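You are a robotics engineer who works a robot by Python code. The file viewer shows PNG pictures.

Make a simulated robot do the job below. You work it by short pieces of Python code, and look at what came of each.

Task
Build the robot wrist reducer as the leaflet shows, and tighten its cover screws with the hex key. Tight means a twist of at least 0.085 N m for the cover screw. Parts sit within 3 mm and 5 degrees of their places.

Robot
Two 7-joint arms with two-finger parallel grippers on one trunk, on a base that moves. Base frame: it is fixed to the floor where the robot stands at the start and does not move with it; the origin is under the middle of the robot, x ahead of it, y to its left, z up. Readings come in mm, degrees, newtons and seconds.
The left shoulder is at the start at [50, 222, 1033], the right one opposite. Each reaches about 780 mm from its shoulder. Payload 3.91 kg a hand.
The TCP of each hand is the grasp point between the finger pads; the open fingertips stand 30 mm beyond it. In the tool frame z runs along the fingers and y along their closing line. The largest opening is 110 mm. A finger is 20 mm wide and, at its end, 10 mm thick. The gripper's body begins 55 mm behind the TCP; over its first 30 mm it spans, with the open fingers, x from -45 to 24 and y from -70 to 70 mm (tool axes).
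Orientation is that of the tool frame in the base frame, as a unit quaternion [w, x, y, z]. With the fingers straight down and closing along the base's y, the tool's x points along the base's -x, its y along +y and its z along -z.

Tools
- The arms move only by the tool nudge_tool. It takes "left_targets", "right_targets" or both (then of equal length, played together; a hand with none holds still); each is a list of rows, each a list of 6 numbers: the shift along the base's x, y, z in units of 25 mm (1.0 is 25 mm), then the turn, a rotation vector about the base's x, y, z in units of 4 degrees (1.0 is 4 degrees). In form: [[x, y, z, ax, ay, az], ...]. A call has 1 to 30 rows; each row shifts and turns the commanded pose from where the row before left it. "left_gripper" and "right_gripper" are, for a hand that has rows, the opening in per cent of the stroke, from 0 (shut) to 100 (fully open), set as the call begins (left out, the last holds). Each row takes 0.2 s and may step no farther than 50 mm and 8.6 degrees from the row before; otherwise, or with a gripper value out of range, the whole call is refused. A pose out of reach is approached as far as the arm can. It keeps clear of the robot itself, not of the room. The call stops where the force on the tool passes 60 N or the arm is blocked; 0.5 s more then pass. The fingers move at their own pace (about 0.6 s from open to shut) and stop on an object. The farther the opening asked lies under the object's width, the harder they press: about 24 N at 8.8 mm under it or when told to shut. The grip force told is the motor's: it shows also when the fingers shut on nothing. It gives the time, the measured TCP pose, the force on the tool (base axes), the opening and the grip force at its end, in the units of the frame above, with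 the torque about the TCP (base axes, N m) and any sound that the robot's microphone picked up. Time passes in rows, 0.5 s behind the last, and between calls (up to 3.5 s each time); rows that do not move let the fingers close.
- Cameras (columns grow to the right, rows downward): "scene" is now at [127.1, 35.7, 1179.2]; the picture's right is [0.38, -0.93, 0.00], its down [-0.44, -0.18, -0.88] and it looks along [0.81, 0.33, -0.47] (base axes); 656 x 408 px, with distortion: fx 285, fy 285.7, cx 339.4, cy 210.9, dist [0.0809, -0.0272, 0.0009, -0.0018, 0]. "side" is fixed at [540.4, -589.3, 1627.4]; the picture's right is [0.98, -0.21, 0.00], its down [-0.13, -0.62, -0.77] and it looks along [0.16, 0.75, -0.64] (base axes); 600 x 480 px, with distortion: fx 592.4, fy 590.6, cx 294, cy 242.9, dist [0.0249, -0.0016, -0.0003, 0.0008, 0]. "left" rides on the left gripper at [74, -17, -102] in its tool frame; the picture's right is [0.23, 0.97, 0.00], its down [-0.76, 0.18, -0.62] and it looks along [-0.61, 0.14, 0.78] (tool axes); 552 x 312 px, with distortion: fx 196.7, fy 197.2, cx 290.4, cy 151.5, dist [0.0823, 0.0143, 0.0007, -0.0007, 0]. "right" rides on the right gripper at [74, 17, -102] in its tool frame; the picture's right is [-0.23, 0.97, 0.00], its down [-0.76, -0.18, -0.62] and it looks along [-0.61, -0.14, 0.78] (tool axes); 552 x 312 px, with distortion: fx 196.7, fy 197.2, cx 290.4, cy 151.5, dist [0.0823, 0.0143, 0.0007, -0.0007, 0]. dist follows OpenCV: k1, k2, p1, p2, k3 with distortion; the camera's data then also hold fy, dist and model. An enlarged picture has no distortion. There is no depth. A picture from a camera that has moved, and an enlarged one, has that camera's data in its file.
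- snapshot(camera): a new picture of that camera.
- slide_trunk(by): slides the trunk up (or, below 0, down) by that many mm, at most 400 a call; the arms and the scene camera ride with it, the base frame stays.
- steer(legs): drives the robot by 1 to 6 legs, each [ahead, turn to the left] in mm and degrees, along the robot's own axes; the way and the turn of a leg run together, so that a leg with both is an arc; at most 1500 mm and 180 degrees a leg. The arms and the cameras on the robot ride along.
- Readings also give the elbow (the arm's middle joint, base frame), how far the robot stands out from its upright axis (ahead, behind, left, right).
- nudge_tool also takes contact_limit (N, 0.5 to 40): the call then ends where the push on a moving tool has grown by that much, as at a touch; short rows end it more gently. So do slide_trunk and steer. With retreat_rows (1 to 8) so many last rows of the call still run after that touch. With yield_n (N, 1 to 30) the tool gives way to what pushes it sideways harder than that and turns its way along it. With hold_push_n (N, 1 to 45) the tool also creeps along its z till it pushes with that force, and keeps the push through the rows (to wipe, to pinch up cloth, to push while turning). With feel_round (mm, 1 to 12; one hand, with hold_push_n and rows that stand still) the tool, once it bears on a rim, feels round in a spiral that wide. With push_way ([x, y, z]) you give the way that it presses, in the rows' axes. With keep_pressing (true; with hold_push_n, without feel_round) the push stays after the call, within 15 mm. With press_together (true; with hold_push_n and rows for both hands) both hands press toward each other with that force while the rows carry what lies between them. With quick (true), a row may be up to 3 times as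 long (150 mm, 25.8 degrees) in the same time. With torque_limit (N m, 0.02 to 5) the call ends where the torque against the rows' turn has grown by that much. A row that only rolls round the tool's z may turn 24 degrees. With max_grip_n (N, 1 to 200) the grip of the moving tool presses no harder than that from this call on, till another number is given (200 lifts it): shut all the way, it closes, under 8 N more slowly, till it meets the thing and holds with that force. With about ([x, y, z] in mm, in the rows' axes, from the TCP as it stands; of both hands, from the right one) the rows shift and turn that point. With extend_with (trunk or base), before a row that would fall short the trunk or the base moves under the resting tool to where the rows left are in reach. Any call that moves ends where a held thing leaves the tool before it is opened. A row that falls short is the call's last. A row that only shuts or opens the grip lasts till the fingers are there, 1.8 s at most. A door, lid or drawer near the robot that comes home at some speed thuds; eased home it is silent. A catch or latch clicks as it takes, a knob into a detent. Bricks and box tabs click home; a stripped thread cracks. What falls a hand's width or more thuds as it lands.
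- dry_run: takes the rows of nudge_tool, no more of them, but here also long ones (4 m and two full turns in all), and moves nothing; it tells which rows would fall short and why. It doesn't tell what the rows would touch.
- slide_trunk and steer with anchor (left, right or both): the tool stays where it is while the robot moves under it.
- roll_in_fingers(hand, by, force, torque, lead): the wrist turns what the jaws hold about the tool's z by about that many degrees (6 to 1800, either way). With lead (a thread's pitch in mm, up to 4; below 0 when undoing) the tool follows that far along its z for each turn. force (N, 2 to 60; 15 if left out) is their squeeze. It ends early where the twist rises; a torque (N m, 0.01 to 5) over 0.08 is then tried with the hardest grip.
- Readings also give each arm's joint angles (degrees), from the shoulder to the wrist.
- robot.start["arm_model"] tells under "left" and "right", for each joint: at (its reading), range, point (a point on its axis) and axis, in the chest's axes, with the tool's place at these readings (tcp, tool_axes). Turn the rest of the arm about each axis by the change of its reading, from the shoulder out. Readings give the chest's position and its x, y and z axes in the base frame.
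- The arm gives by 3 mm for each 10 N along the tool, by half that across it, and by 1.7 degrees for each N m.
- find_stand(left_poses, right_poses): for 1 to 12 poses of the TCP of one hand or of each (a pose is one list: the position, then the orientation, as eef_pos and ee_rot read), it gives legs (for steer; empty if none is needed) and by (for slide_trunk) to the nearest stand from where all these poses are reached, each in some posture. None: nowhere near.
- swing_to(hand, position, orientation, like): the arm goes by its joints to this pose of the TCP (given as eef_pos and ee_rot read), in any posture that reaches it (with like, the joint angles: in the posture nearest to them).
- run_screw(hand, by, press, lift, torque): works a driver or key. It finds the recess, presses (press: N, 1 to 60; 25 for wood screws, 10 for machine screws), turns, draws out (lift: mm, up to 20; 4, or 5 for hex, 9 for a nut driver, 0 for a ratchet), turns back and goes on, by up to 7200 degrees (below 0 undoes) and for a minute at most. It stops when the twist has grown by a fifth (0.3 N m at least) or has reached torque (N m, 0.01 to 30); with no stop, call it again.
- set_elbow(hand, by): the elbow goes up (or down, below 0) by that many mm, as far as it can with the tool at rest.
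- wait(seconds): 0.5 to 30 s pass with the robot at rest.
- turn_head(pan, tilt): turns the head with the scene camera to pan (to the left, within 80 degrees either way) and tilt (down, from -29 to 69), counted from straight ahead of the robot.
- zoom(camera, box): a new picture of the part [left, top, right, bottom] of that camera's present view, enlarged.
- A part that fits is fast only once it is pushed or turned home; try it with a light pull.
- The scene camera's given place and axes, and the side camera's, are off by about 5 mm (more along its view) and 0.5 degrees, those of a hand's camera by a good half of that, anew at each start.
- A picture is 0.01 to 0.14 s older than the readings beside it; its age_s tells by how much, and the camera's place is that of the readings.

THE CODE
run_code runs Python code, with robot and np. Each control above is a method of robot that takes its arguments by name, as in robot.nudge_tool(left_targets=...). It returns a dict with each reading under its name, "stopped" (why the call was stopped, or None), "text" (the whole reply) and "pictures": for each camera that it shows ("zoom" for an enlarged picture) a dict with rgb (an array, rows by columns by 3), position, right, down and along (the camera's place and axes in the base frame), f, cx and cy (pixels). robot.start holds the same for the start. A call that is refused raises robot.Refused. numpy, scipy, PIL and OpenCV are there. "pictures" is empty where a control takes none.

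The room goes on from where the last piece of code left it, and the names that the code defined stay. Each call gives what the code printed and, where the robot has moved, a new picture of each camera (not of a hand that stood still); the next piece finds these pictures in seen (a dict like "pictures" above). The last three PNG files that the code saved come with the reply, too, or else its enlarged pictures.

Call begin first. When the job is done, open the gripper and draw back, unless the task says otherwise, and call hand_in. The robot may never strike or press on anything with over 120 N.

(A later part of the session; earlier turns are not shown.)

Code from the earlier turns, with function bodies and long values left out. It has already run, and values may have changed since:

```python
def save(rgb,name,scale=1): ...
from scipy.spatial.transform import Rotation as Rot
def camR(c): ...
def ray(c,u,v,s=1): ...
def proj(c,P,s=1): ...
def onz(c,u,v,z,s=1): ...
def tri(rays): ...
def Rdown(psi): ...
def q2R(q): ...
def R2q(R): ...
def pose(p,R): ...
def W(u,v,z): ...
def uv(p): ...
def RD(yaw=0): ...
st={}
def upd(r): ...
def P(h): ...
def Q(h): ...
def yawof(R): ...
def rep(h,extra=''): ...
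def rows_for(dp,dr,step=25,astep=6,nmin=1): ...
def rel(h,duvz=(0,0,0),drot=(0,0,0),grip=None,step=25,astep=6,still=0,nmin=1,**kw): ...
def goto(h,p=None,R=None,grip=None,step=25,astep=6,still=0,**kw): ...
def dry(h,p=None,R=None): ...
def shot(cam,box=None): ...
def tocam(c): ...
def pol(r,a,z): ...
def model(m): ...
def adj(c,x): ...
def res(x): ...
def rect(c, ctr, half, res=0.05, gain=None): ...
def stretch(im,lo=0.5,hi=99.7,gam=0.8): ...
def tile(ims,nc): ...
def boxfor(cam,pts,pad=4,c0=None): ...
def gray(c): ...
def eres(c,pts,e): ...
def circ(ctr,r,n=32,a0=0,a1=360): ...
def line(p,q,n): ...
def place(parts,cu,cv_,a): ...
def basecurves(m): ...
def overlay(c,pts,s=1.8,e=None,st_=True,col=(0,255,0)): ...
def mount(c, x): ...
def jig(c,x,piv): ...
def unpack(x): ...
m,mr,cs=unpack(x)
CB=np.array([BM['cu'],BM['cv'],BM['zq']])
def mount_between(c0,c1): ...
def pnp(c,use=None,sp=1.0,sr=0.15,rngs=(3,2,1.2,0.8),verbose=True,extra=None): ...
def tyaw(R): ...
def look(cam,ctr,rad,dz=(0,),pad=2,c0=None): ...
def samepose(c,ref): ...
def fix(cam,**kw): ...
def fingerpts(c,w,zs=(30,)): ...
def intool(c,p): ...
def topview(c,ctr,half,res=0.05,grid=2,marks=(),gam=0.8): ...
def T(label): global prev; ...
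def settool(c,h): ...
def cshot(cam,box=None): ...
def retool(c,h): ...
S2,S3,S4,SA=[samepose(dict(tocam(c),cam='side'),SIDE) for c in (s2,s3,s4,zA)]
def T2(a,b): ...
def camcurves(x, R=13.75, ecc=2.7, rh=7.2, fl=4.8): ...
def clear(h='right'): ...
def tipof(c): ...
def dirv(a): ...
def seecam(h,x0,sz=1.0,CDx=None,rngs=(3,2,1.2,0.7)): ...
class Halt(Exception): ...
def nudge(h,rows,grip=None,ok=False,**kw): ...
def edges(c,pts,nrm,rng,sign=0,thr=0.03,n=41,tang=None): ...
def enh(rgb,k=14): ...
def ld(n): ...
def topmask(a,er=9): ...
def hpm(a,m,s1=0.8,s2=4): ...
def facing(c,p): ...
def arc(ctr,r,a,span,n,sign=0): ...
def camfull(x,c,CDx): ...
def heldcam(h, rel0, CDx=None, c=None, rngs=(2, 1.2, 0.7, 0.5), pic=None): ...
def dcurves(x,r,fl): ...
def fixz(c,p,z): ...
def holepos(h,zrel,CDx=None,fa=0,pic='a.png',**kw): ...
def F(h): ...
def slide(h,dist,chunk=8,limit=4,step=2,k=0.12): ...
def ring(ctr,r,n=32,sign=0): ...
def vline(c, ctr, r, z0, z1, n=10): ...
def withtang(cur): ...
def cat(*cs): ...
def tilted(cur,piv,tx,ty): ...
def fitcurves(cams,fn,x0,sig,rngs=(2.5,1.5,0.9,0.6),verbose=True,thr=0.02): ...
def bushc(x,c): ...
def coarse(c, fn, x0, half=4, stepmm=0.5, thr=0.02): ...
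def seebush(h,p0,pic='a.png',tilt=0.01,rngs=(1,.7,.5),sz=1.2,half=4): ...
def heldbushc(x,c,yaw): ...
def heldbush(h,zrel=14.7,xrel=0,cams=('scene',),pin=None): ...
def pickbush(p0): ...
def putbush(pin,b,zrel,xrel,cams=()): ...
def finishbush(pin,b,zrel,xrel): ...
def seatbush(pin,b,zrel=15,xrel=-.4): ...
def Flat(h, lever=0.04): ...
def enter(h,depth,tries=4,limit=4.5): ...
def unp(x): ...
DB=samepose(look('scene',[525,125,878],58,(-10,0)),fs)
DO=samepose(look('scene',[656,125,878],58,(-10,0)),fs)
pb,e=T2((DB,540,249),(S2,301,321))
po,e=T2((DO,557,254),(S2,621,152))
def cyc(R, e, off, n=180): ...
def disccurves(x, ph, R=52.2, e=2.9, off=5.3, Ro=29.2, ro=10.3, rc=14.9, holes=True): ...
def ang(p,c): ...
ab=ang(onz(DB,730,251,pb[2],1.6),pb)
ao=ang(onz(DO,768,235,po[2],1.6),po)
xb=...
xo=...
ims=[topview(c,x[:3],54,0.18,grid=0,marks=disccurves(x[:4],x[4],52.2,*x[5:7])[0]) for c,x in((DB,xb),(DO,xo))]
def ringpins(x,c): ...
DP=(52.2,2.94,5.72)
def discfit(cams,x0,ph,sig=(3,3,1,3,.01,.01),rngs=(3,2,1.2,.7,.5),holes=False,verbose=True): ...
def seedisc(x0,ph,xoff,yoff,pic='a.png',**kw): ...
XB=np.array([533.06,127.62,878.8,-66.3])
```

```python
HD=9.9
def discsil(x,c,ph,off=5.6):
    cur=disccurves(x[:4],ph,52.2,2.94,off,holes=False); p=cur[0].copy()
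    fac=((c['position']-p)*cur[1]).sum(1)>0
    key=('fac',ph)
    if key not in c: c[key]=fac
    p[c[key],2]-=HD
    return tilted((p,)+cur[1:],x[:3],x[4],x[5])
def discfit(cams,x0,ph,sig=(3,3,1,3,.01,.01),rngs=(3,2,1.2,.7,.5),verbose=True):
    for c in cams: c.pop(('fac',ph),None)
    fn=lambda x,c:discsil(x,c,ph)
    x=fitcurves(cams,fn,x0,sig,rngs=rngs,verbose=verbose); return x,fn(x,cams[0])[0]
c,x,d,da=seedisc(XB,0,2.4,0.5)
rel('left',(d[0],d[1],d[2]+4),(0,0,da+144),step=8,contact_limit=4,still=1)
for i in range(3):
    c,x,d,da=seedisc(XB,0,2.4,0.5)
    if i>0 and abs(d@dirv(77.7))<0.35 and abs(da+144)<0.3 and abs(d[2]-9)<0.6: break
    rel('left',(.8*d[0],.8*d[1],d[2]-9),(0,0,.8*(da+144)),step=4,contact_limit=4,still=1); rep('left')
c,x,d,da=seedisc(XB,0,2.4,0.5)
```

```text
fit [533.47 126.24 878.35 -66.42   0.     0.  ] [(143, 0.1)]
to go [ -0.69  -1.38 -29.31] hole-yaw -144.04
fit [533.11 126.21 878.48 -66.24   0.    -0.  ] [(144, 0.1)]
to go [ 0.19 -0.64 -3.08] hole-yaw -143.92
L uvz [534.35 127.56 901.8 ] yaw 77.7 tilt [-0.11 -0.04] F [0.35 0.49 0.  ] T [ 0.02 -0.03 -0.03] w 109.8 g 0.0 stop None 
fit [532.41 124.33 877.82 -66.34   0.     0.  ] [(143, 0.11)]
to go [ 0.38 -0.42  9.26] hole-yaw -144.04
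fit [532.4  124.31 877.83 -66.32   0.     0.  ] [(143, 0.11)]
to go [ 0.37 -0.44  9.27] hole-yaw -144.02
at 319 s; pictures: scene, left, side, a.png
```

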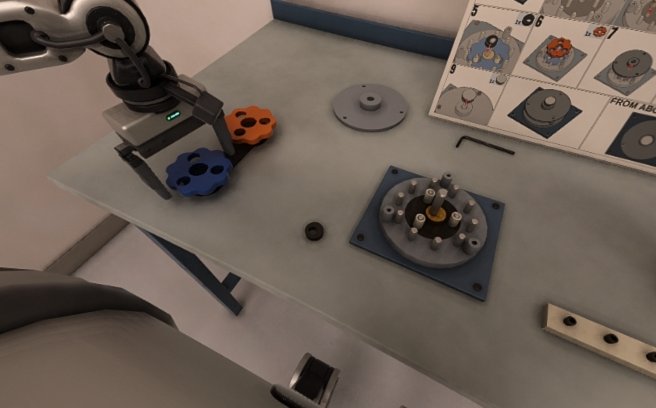

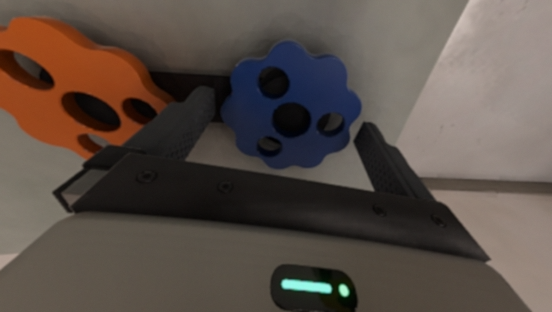

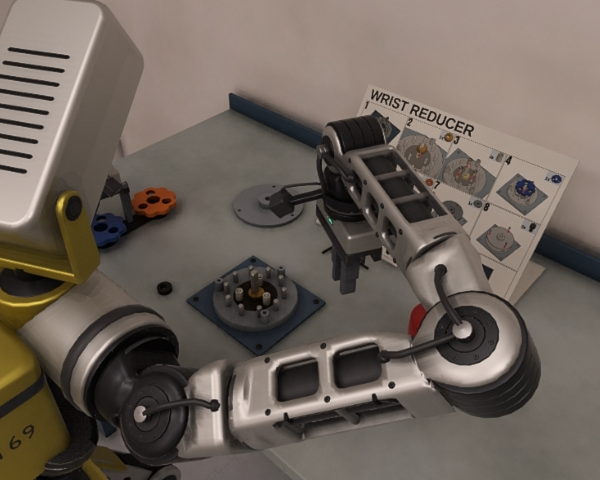

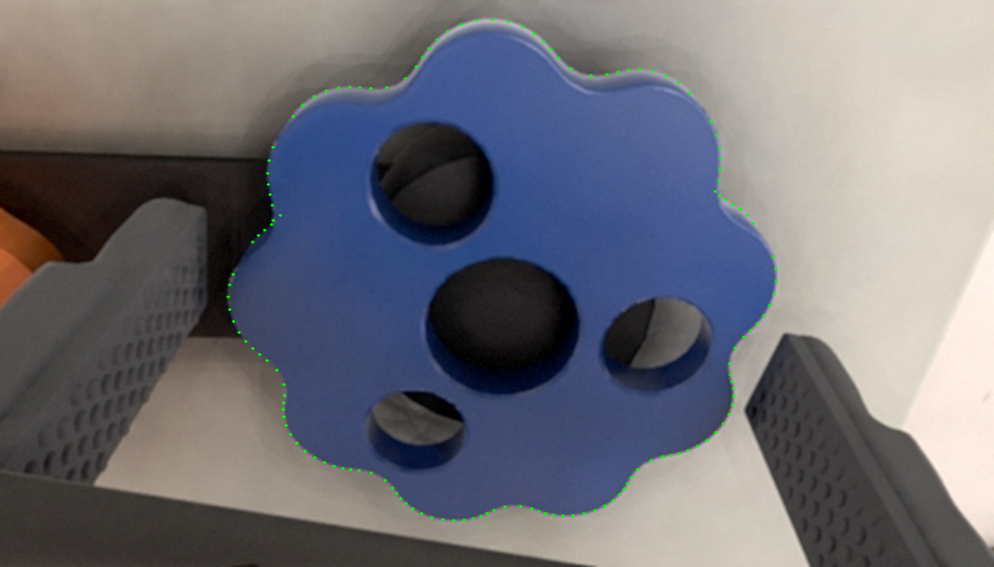

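```python
def helddisc(ph,hy,xoff,yoff,usefix=False,cams=(),pic='a.png',zrel=9.2,**kw):
    c0=fix('left',verbose=False,**kw) if usefix else cshot('left'); yaw=tyaw(c0['tR'])
    ctr=tipof(c0)-xoff*dirv(yaw)+yoff*dirv(yaw+90)+[0,0,zrel]
    cs_=[samepose(look('left',ctr,56),c0)]
    for n in cams: cs_.append(samepose(look(n,ctr,56,(0,-10)),fix(n,verbose=False,sp=1.5 if n=='scene' else .2,sr=.2 if n=='scene' else .02,**kw)))
    x,pts=discfit(cs_,np.r_[ctr,yaw+hy,0,0],ph,sig=(2,2,1,2,2,2),rngs=(2,1.2,.7,.5))
    d=x[:3]-tipof(c0); print('in hand: x %.2f y %.2f z %.2f'%(-d@dirv(yaw),d@dirv(yaw+90),d[2]),'hole-yaw %.2f'%(x[3]-yaw),'tilt',x[4:],'w',st['left_grip_width'])
    if pic: save(overlay(cs_[0],pts),pic)
    for c,n in zip(cs_[1:],'bc'): save(overlay(c,discsil(x,c,ph)[0],1.4),n+'.png')
    return x,c0
rel('left',grip=0,nmin=3); rep('left')
helddisc(0,-144,2.4,.5)
rel('left',(0,0,4),step=2,still=3); rep('left')
helddisc(0,-144,2.4,.5)
upd(robot.wait(seconds=3)); rep('left'); x,c0=helddisc(0,-144,2.4,.5)
```

```text
L uvz [534.43 127.5  901.8 ] yaw 77.7 tilt [-0.04  0.11] F [ 1.25 -0.65  0.  ] T [0.05 0.04 0.03] w 96.8 g 23.8 stop None 
fit [532.27 124.48 878.02 -66.25   0.15   0.22] [(144, 0.11)]
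in hand: x 2.72 y 0.34 z 9.36 hole-yaw -143.95 tilt [0.15 0.22] w 96.8
L uvz [533.34 129.76 904.5 ] yaw 77.7 tilt [-0.04  0.11] F [-0.33 -0.63 -4.4 ] T [ 0.02 -0.05 -0.02] w 96.8 g 24.6 stop None 
fit [532.14 124.93 881.27 -66.24   0.09   0.26] [(144, 0.11)]
in hand: x 2.72 y 0.30 z 9.44 hole-yaw -143.95 tilt [0.09 0.26] w 96.8
L uvz [533.42 129.7  904.4 ] yaw 77.7 tilt [-0.04  0.11] F [ 0.34  0.13 -4.2 ] T [ 0.01 -0.03 -0.07] w 96.8 g 24.7 stop None 
fit [532.15 124.92 881.15 -66.26   0.13   0.24] [(143, 0.09)]
in hand: x 2.72 y 0.29 z 9.42 hole-yaw -143.97 tilt [0.13 0.24] w 96.8
at 324 s; pictures: scene, left, side, a.png
```

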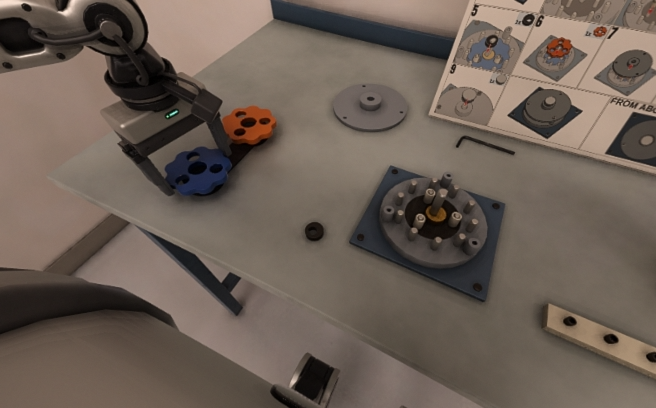

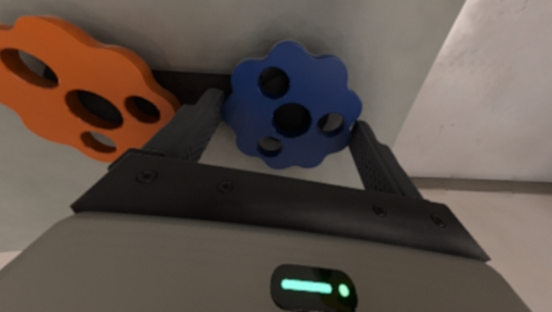

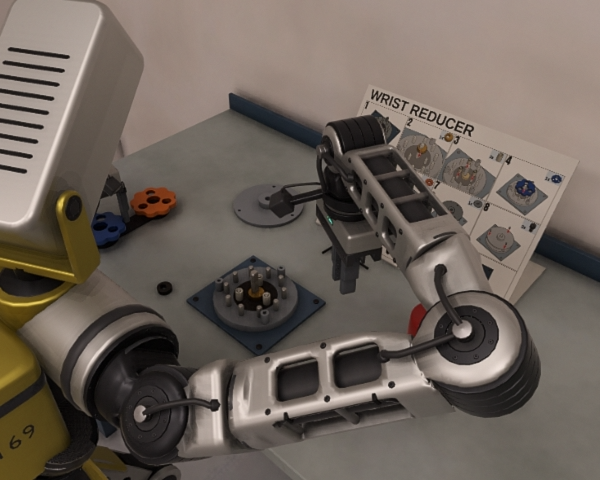

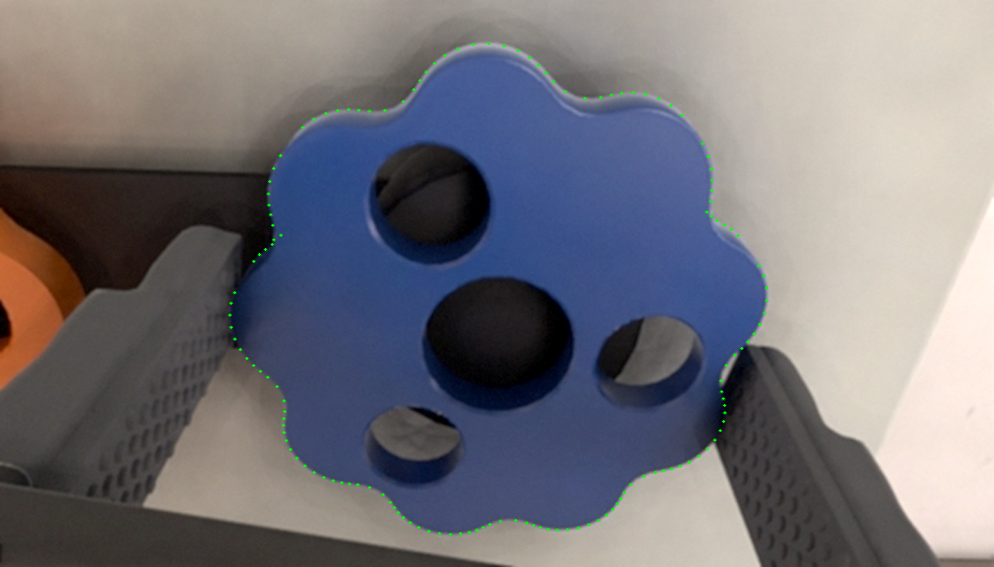

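```python
rel('left',(0,0,10),step=3)
rel('left',(10,-60,0),step=6); helddisc(0,-144,2.7,.3,pic=None)
goto('left',(595,-85,915),RD(52.75),step=7,astep=2); helddisc(0,-144,2.7,.3,pic=None)
rel('left',(0,0,55),step=5); 
upd(robot.turn_head(pan=0,tilt=55))
tgt=np.array([CB[0],CB[1],0])-2.2*dirv(142.75)
goto('left',(tgt[0],tgt[1],970),RD(52.75),step=7,still=2); rep('left',st['left_joint angles'])
x,c0=helddisc(0,-144,2.7,.3,usefix=True,cams=('side',),use=['post','hole','rim','bolt'])
BC=np.array([CB[0],CB[1],0])+2.94*dirv(-91.25); print('to target',BC[:2]-x[:2],-91.25-x[3])
```

```text
fit [541.21  66.2  891.86 -66.37  -0.35  -0.21] [(144, 0.13)]
in hand: x 2.14 y 0.61 z 9.17 hole-yaw -144.03 tilt [-0.35 -0.21] w 96.8
fit [593.74 -85.67 892.51 -90.87  -0.09   0.23] [(144, 0.13)]
in hand: x 2.27 y 0.51 z 9.19 hole-yaw -144.06 tilt [-0.09  0.23] w 96.8
L uvz [ 612.68 -235.72  968.5 ] yaw 52.7 tilt [0.19 0.26] F [-0.52  0.13 -4.7 ] T [-0.02  0.02 -0.01] w 96.8 g 24.3 stop None [99.2, 19.1, -91.1, 102.9, -81.4, 90.1, -43.6]
fit [ 610.98 -236.84  945.85  -91.28    0.13   -0.23] [(144, 0.11), (142, 0.06)]
in hand: x 2.85 y 0.37 z 9.59 hole-yaw -143.96 tilt [ 0.13 -0.23] w 96.8
to target [ 0.1  -1.45] 0.03436801684286195
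at 342 s; pictures: scene, left, side, a.png, b.png
```

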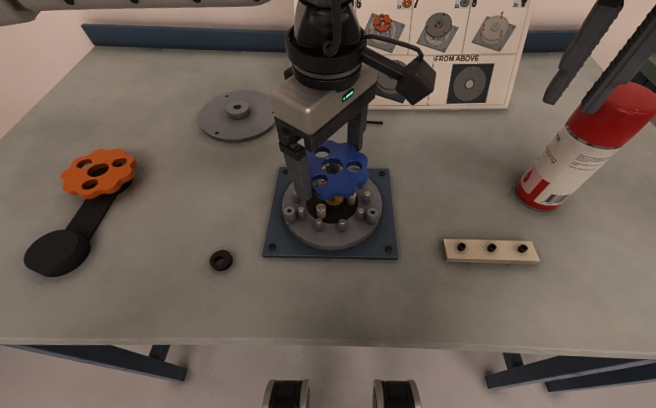

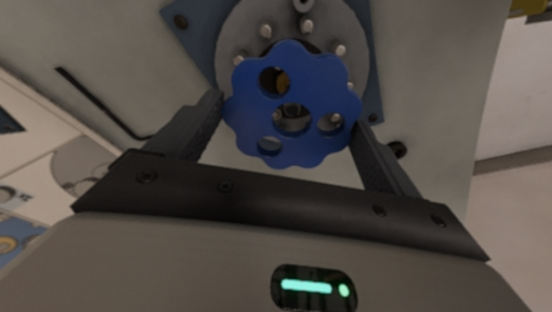

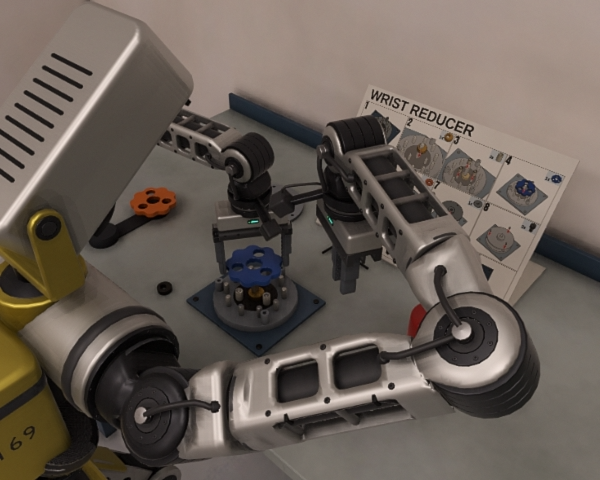

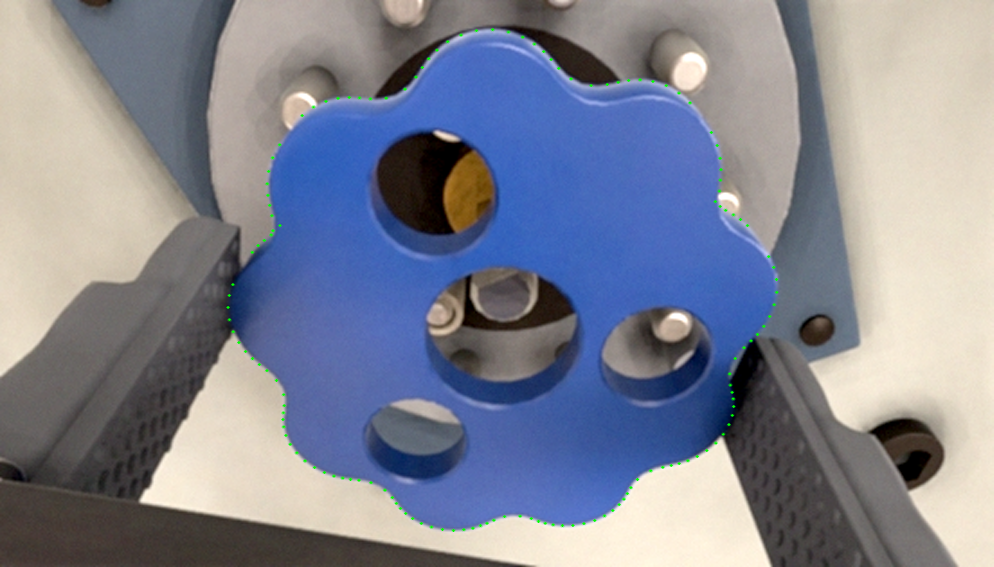

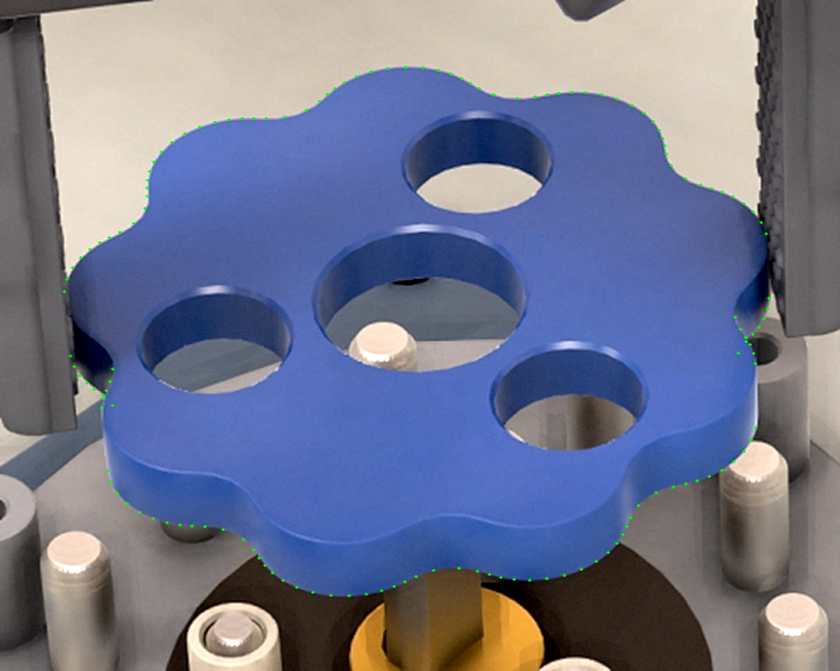

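```python
UB=['post','hole','rim','bolt']
def aligndisc(ph,ctr,ztop,xo,yo,n=5,zrel=9.4):
    x,c0=helddisc(ph,-144,xo,yo,usefix=True,cams=('side',),use=UB,zrel=zrel)
    for i in range(n):
        e=ctr[:2]-x[:2]; ea=-91.25-x[3]; print('err',e,'%.2f'%ea,'z',x[2])
        if np.linalg.norm(e)<0.35 and abs(ea)<0.25 and abs(x[2]-ztop)<1.2: break
        g=0.9 if i==0 else 0.7
        rel('left',(g*e[0],g*e[1],ztop-x[2] if abs(ztop-x[2])>1 else 0),(0,0,g*ea),step=4,contact_limit=4,still=2)
        x,c0=helddisc(ph,-144,xo,yo,usefix=True,cams=('side',),use=UB,zrel=zrel)
    print('err',ctr[:2]-x[:2],-91.25-x[3]); return x
x=aligndisc(0,BC,902,2.7,.3)
```

```text
fit [ 611.01 -236.83  945.82  -91.28    0.15   -0.27] [(144, 0.12), (142, 0.06)]
in hand: x 2.82 y 0.39 z 9.44 hole-yaw -143.94 tilt [ 0.15 -0.27] w 96.8
err [ 0.06 -1.46] 0.03 z 945.8193297334342
fit [ 611.52 -237.59  900.44  -91.33    0.08   -0.29] [(144, 0.12), (142, 0.07)]
in hand: x 2.92 y 0.35 z 9.68 hole-yaw -144.05 tilt [ 0.08 -0.29] w 96.8
err [-0.44 -0.7 ] 0.08 z 900.4372180359593
fit [ 611.79 -238.59  902.5   -91.24    0.02   -0.26] [(144, 0.1), (142, 0.06)]
in hand: x 2.91 y 0.36 z 9.75 hole-yaw -143.99 tilt [ 0.02 -0.26] w 96.8
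err [-0.71  0.29] -0.01 z 902.495951561875
fit [ 610.74 -237.46  902.21  -91.28    0.11   -0.33] [(144, 0.1), (142, 0.07)]
in hand: x 2.87 y 0.46 z 9.53 hole-yaw -143.98 tilt [ 0.11 -0.33] w 96.8
err [ 0.34 -0.83] 0.03 z 902.208848455322
fit [ 611.29 -238.37  902.4   -91.29    0.14   -0.35] [(143, 0.11), (142, 0.05)]
in hand: x 2.89 y 0.42 z 9.59 hole-yaw -143.99 tilt [ 0.14 -0.35] w 96.8
err [-0.21  0.08] 0.04 z 902.4001633052042
err [-0.21  0.08] 0.041713938013131724
at 348 s; pictures: scene, left, side, a.png, b.png
```

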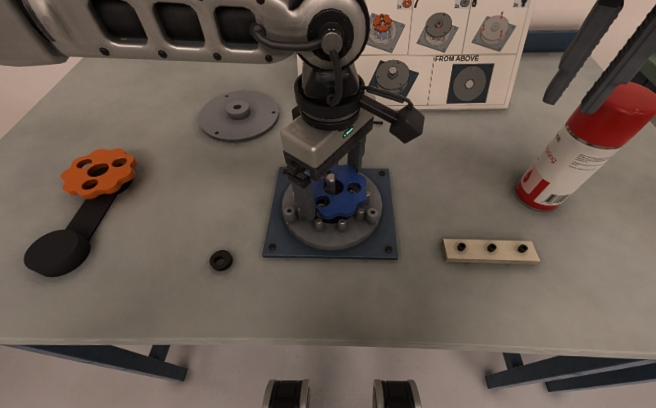

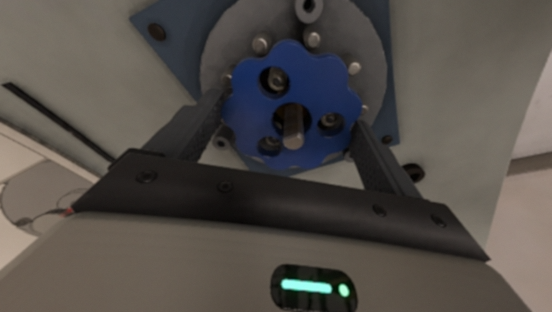

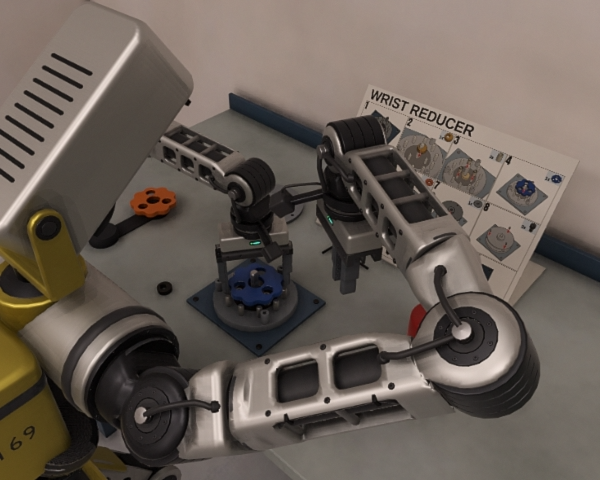

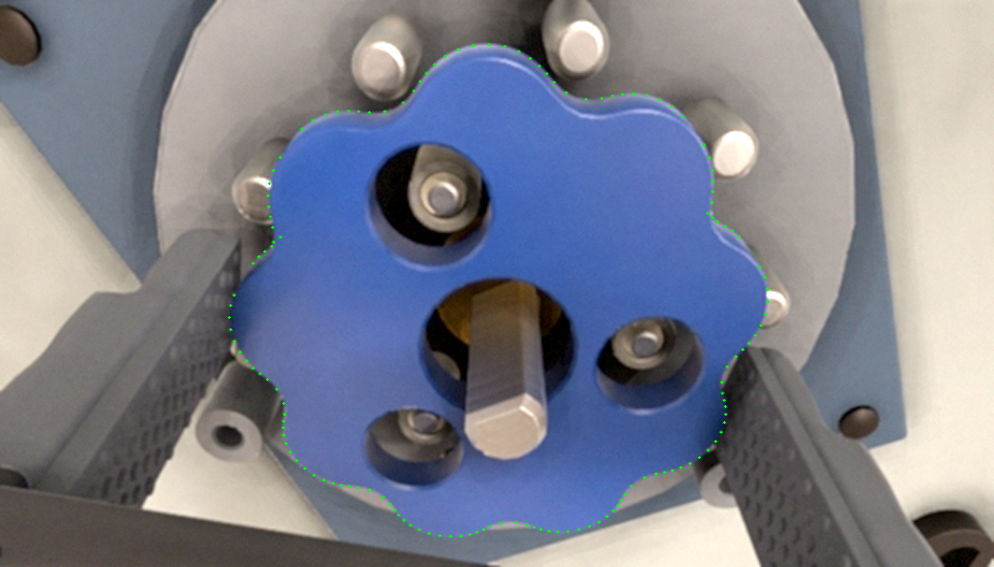

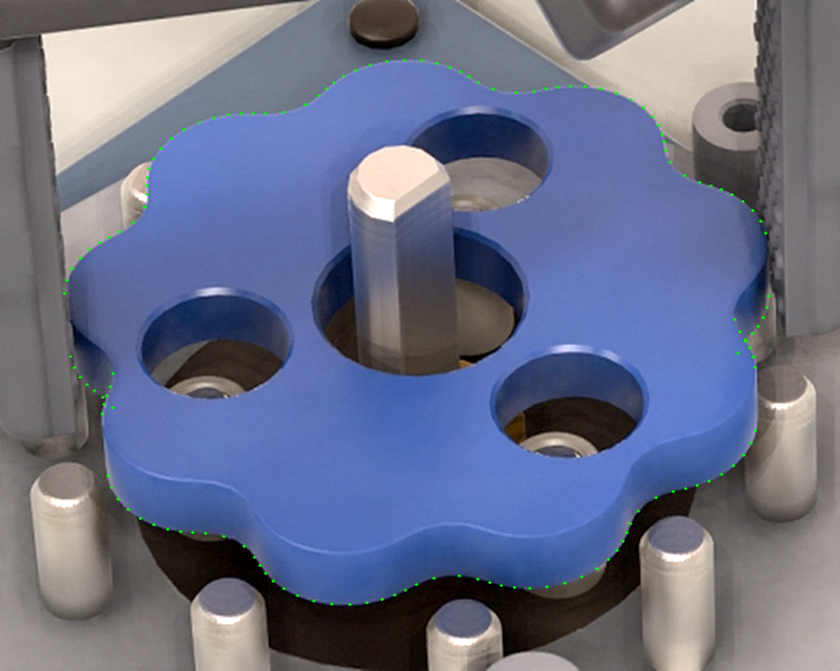

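```python
r=rel('left',(0,0,-9),step=0.7,contact_limit=3,still=3,ok=True); rep('left')
x,c0=helddisc(0,-144,2.85,.4,usefix=True,cams=('side',),use=UB,zrel=9.5); print(BC[:2]-x[:2])
```

```text
L uvz [ 613.41 -237.11  918.  ] yaw 52.8 tilt [0.1  0.13] F [-0.8   0.08 -4.3 ] T [-0.01  0.01  0.01] w 96.8 g 24.0 stop None 
fit [ 611.45 -238.64  893.06  -91.3     0.08   -0.26] [(144, 0.09), (136, 0.06)]
in hand: x 2.95 y 0.32 z 9.66 hole-yaw -144.01 tilt [ 0.08 -0.26] w 96.8
[-0.37  0.34]
at 351 s; pictures: scene, left, side, a.png, b.png
```

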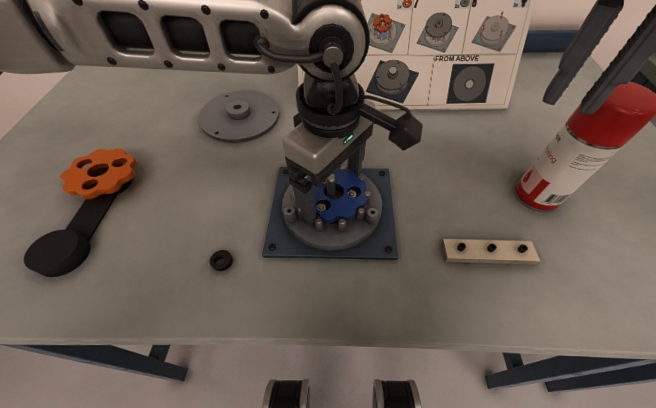

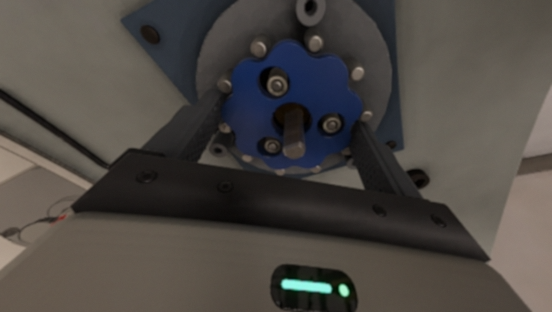

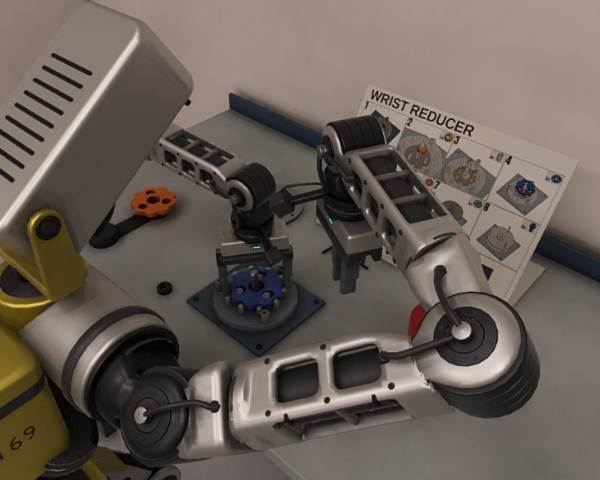

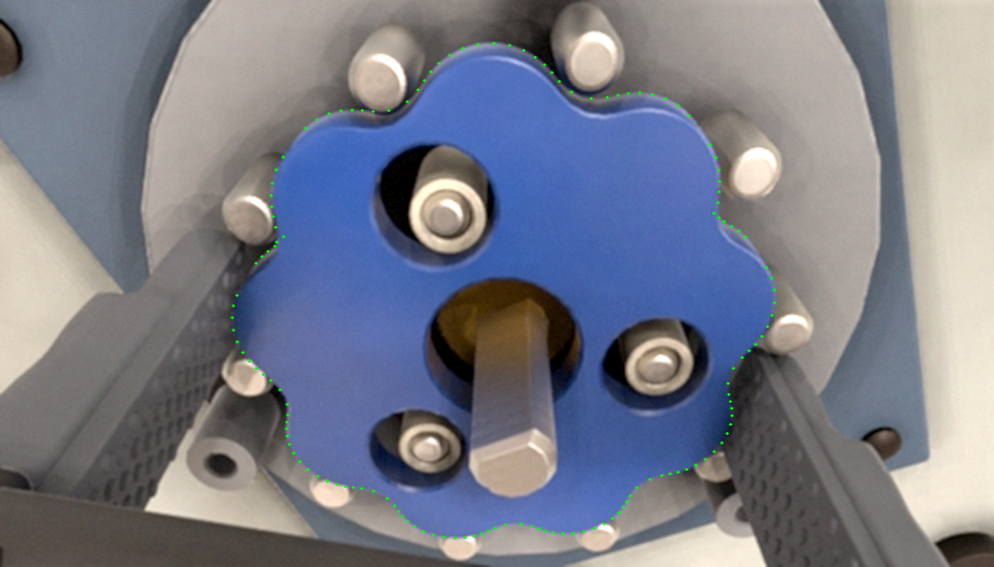

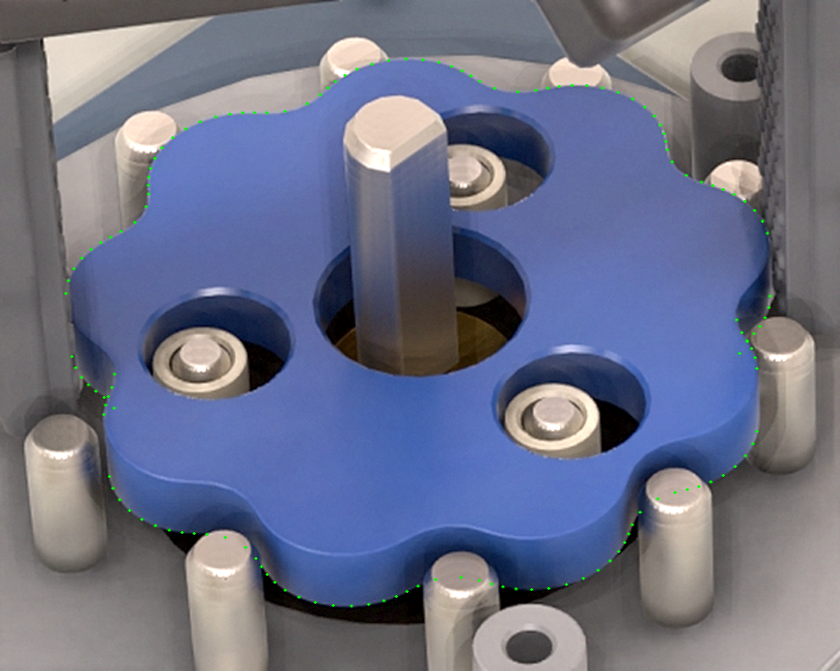

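```python
r=rel('left',(-.25,.25,-9),step=0.7,contact_limit=3,still=3,ok=True); rep('left')
x,c0=helddisc(0,-144,2.85,.4,usefix=True,cams=('side',),use=UB,zrel=9.5); print(BC[:2]-x[:2])
if not r['stopped']:
    r=rel('left',(0,0,-(x[2]-878)-2),step=0.7,contact_limit=4,still=3,ok=True); rep('left')
    x,c0=helddisc(0,-144,2.85,.4,usefix=True,cams=('side',),use=UB,zrel=9.5); print(BC[:2]-x[:2])
```

```text
L uvz [ 611.71 -237.24  908.2 ] yaw 52.8 tilt [0.1  0.13] F [-0.56 -0.09 -3.9 ] T [ 0.01  0.03 -0.01] w 96.8 g 24.0 stop None 
fit [ 610.68 -238.5   883.97  -91.35   -0.02   -0.23] [(135, 0.11), (130, 0.08)]
in hand: x 2.89 y 0.38 z 9.72 hole-yaw -144.04 tilt [-0.02 -0.23] w 96.8
[0.4  0.21]
STOPPED stopped in row 12 (left hand): the force on the tool changed by as much as was asked; the commanded pose now lies on the row's line, as far along as the tool got
L uvz [ 612.13 -236.31  903.1 ] yaw 52.8 tilt [0.08 0.24] F [ 0.08 -0.06 -3.1 ] T [0.04 0.08 0.01] w 96.8 g 24.0 stop stopped in row 12 (left hand): the force on the tool changed by as much as was asked; the commanded pose now lies on the row's line, as far along as the tool got 
fit [ 610.73 -237.64  878.39  -91.43    0.01   -0.27] [(132, 0.14), (123, 0.09)]
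in hand: x 2.86 y 0.45 z 9.47 hole-yaw -144.20 tilt [ 0.01 -0.27] w 96.8
[ 0.34 -0.66]
at 357 s; pictures: scene, left, side, a.png, b.png
```

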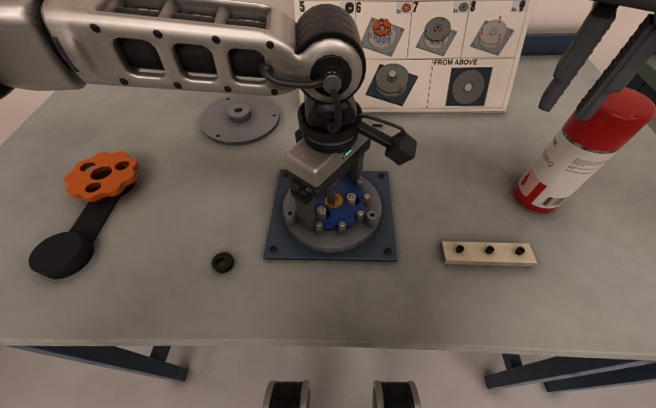

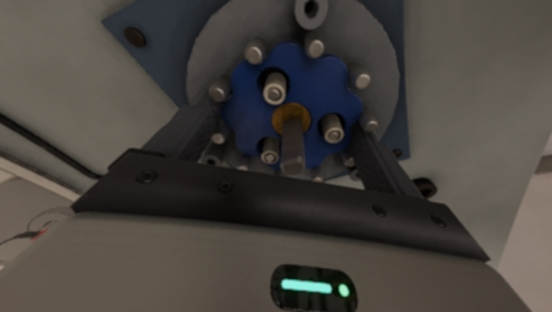

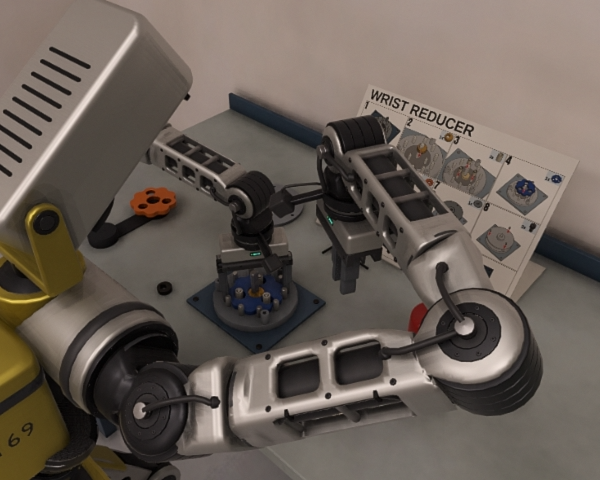

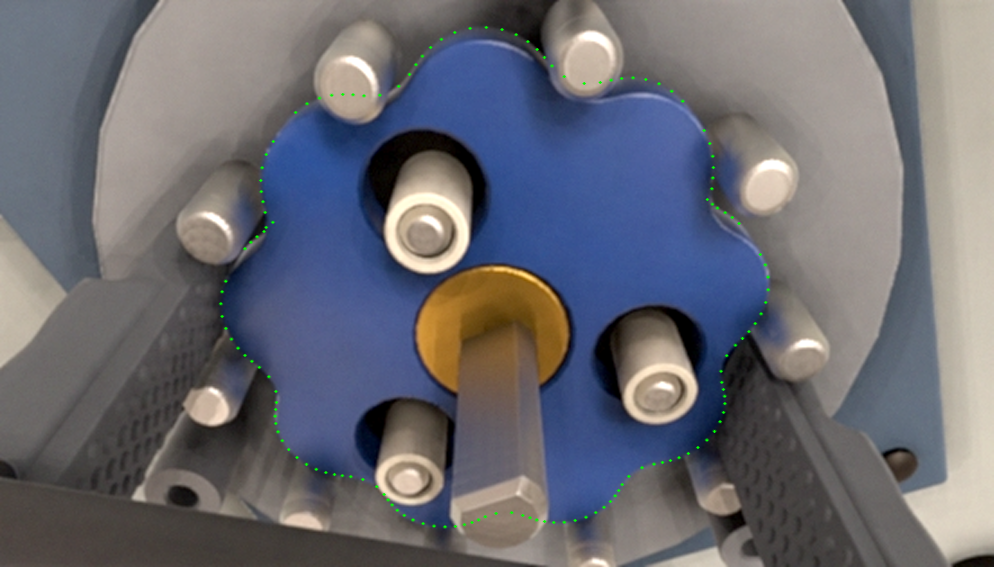

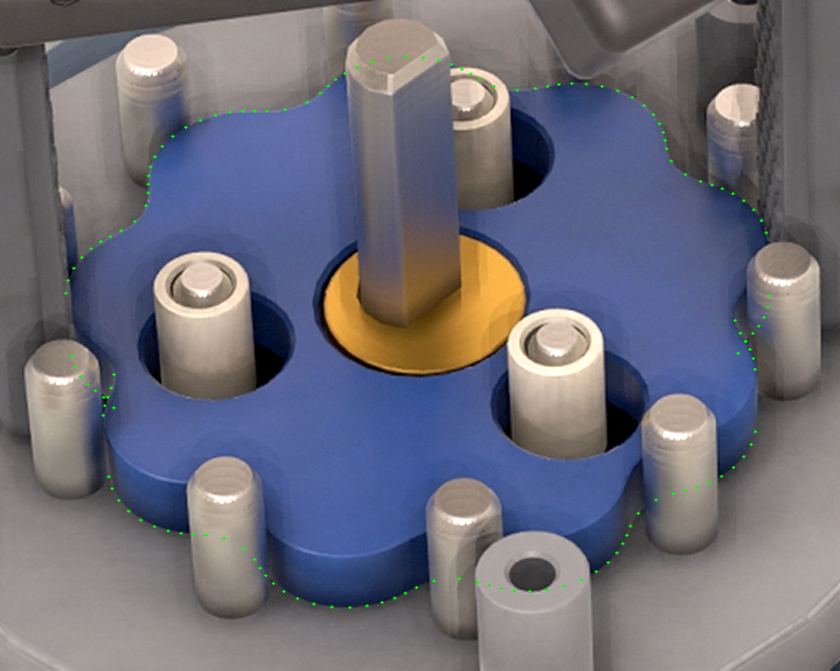

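```python
rel('left',grip=93,nmin=3); rep('left')
rel('left',(0,0,25),step=3,contact_limit=5); rel('left',(0,0,50),step=10); rep('left')
best=[]
ctr=2.94*dirv(90); bs=pol(29.2,[-90,30,150],0)-ctr
for g in range(0,180,5):
    for sh in(-4,-2,0,2,4):
        a=np.abs(bs@dirv(g)); l=bs@dirv(g+90)-sh
        d=np.hypot(np.maximum(np.maximum(a-25,13.5-a),0),np.maximum(np.abs(l)-10,0)).min()-6.4; best.append((round(float(d),1),g,sh))
print(sorted(best)[::-1][:14])
fs=fix('scene',sp=1.5,sr=.2,use=UB); fd=fix('side',sp=.2,sr=.02,use=UB)
p=onz(samepose(cshot('scene'),fs),222,259,856); print(p)
KS=samepose(look('scene',p,22),fs); KD=samepose(look('side',p,22),fd)
save(tile([topview(c,p,20,0.07,gam=0.5) for c in(KS,KD)],2),'a.png')
c=samepose(look('side',[CB[0],CB[1],880],70),fd); save(c['rgb'],'b.png',1.4)
```

```text
L uvz [ 612.13 -236.31  903.1 ] yaw 52.8 tilt [0.08 0.24] F [0.42 0.07 0.3 ] T [-0.    0.01 -0.02] w 101.8 g 0.2 stop None 
L uvz [ 612.29 -237.29  977.6 ] yaw 52.8 tilt [0.08 0.24] F [ 0.1 -0.2  0. ] T [0.03 0.02 0.  ] w 101.8 g 0.1 stop None 
[(3.7, 120, -4), (3.7, 60, 4), (2.2, 115, -4), (2.2, 65, 4), (1.7, 120, -2), (1.7, 60, 2), (1.6, 125, -4), (1.6, 55, 4), (0.8, 110, -4), (0.8, 70, 4), (0.7, 90, 4), (0.7, 90, 2), (0.7, 90, 0), (0.7, 90, -2)]
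pnp scene [-0.04  0.14  0.48 -0.04 -0.02 -0.01] n 294 med 0.13 
pnp side [ 0.01  0.05  0.    0.01 -0.    0.  ] n 241 med 0.14 
[525.01 -83.52 856.  ]
at 362 s; pictures: scene, left, side, a.png, b.png
```

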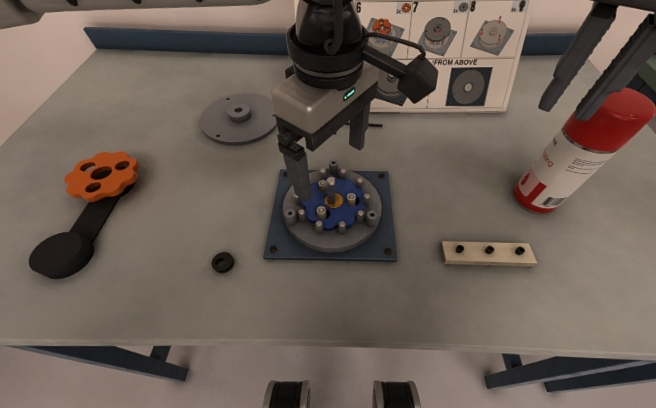

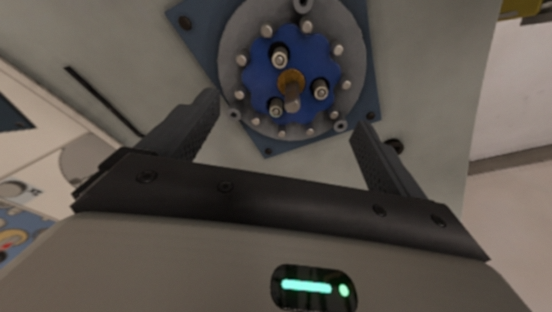

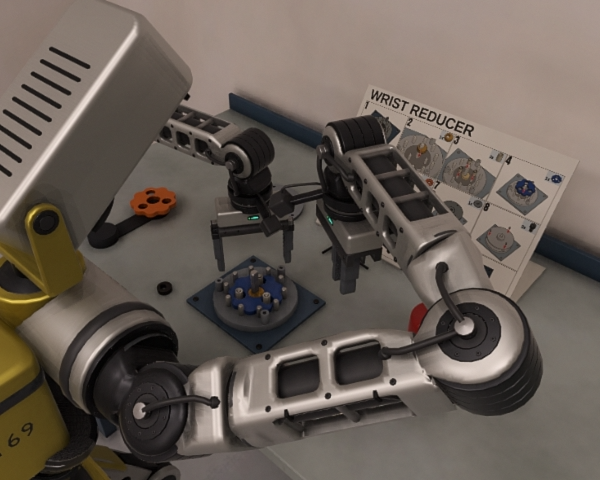

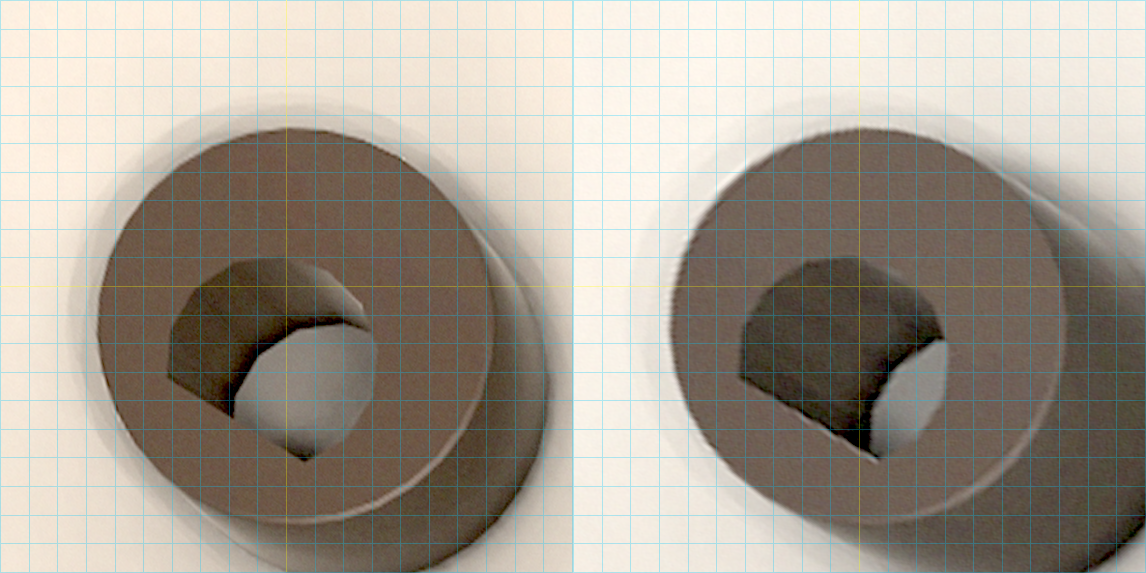

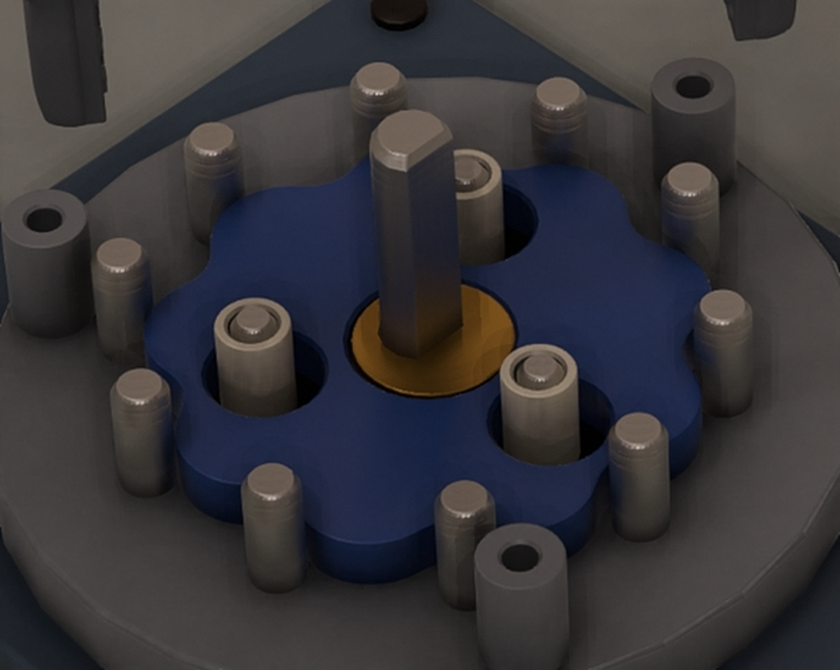

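```python
CK=(13.85,-2.94,7.19,4.94)
XK=fitcurves([KS,KD],lambda x:camcurves(x,*CK),[519.8,-82.6,856,148.4],[2,2,1,4],rngs=(1.5,1,.6))
ock=XK[:3]-2.94*dirv(XK[3]); yk=XK[3]-120
t=ock-3.5*dirv(yk+180); print(t,yk)
goto('left',(570,-130,985),RD(yk),grip=38)
print(dry('left',(t[0],t[1],882),RD(yk)))
goto('left',(t[0],t[1],915),RD(yk),step=15,still=1); rep('left',st['left_joint angles'])
def seek(pic='a.png',half=3):
    c=look('left',XK[:3],22); fn=lambda x,c:camfull(x,c,CK)
    x=fitcurves([c],fn,coarse(c,fn,np.r_[XK,0,0],half),[3,3,1,4,.01,.01],rngs=(1.2,.8,.5))
    yaw=tyaw(c['tR']); d=x[:3]-2.94*dirv(x[3])+3.5*dirv(yaw)-tipof(c); print('to go',d,'flat-yaw %.1f'%(x[3]-yaw)); save(overlay(c,fn(x,c)[0]),pic); return d,x[3]-yaw
d,da=seek()
```

```text
fit [519.71 -82.65 856.16 147.75] [(105, 0.05), (106, 0.07)]
[525.29 -82.59 856.16] 27.75485469460247
every row is in reach
L uvz [527.14 -82.63 913.5 ] yaw 27.6 tilt [-0.11  0.01] F [-0.52  0.13  0.  ] T [ 0.02 -0.01  0.02] w 42.0 g 0.0 stop None [89.8, 54.1, -94.0, 135.9, -93.0, 87.3, -70.5]
fit [519.18 -84.02 857.47 147.82   0.     0.  ] [(126, 0.07)]
to go [ -1.83  -0.98 -24.12] flat-yaw 120.2
at 365 s; pictures: scene, left, side, a.png
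```

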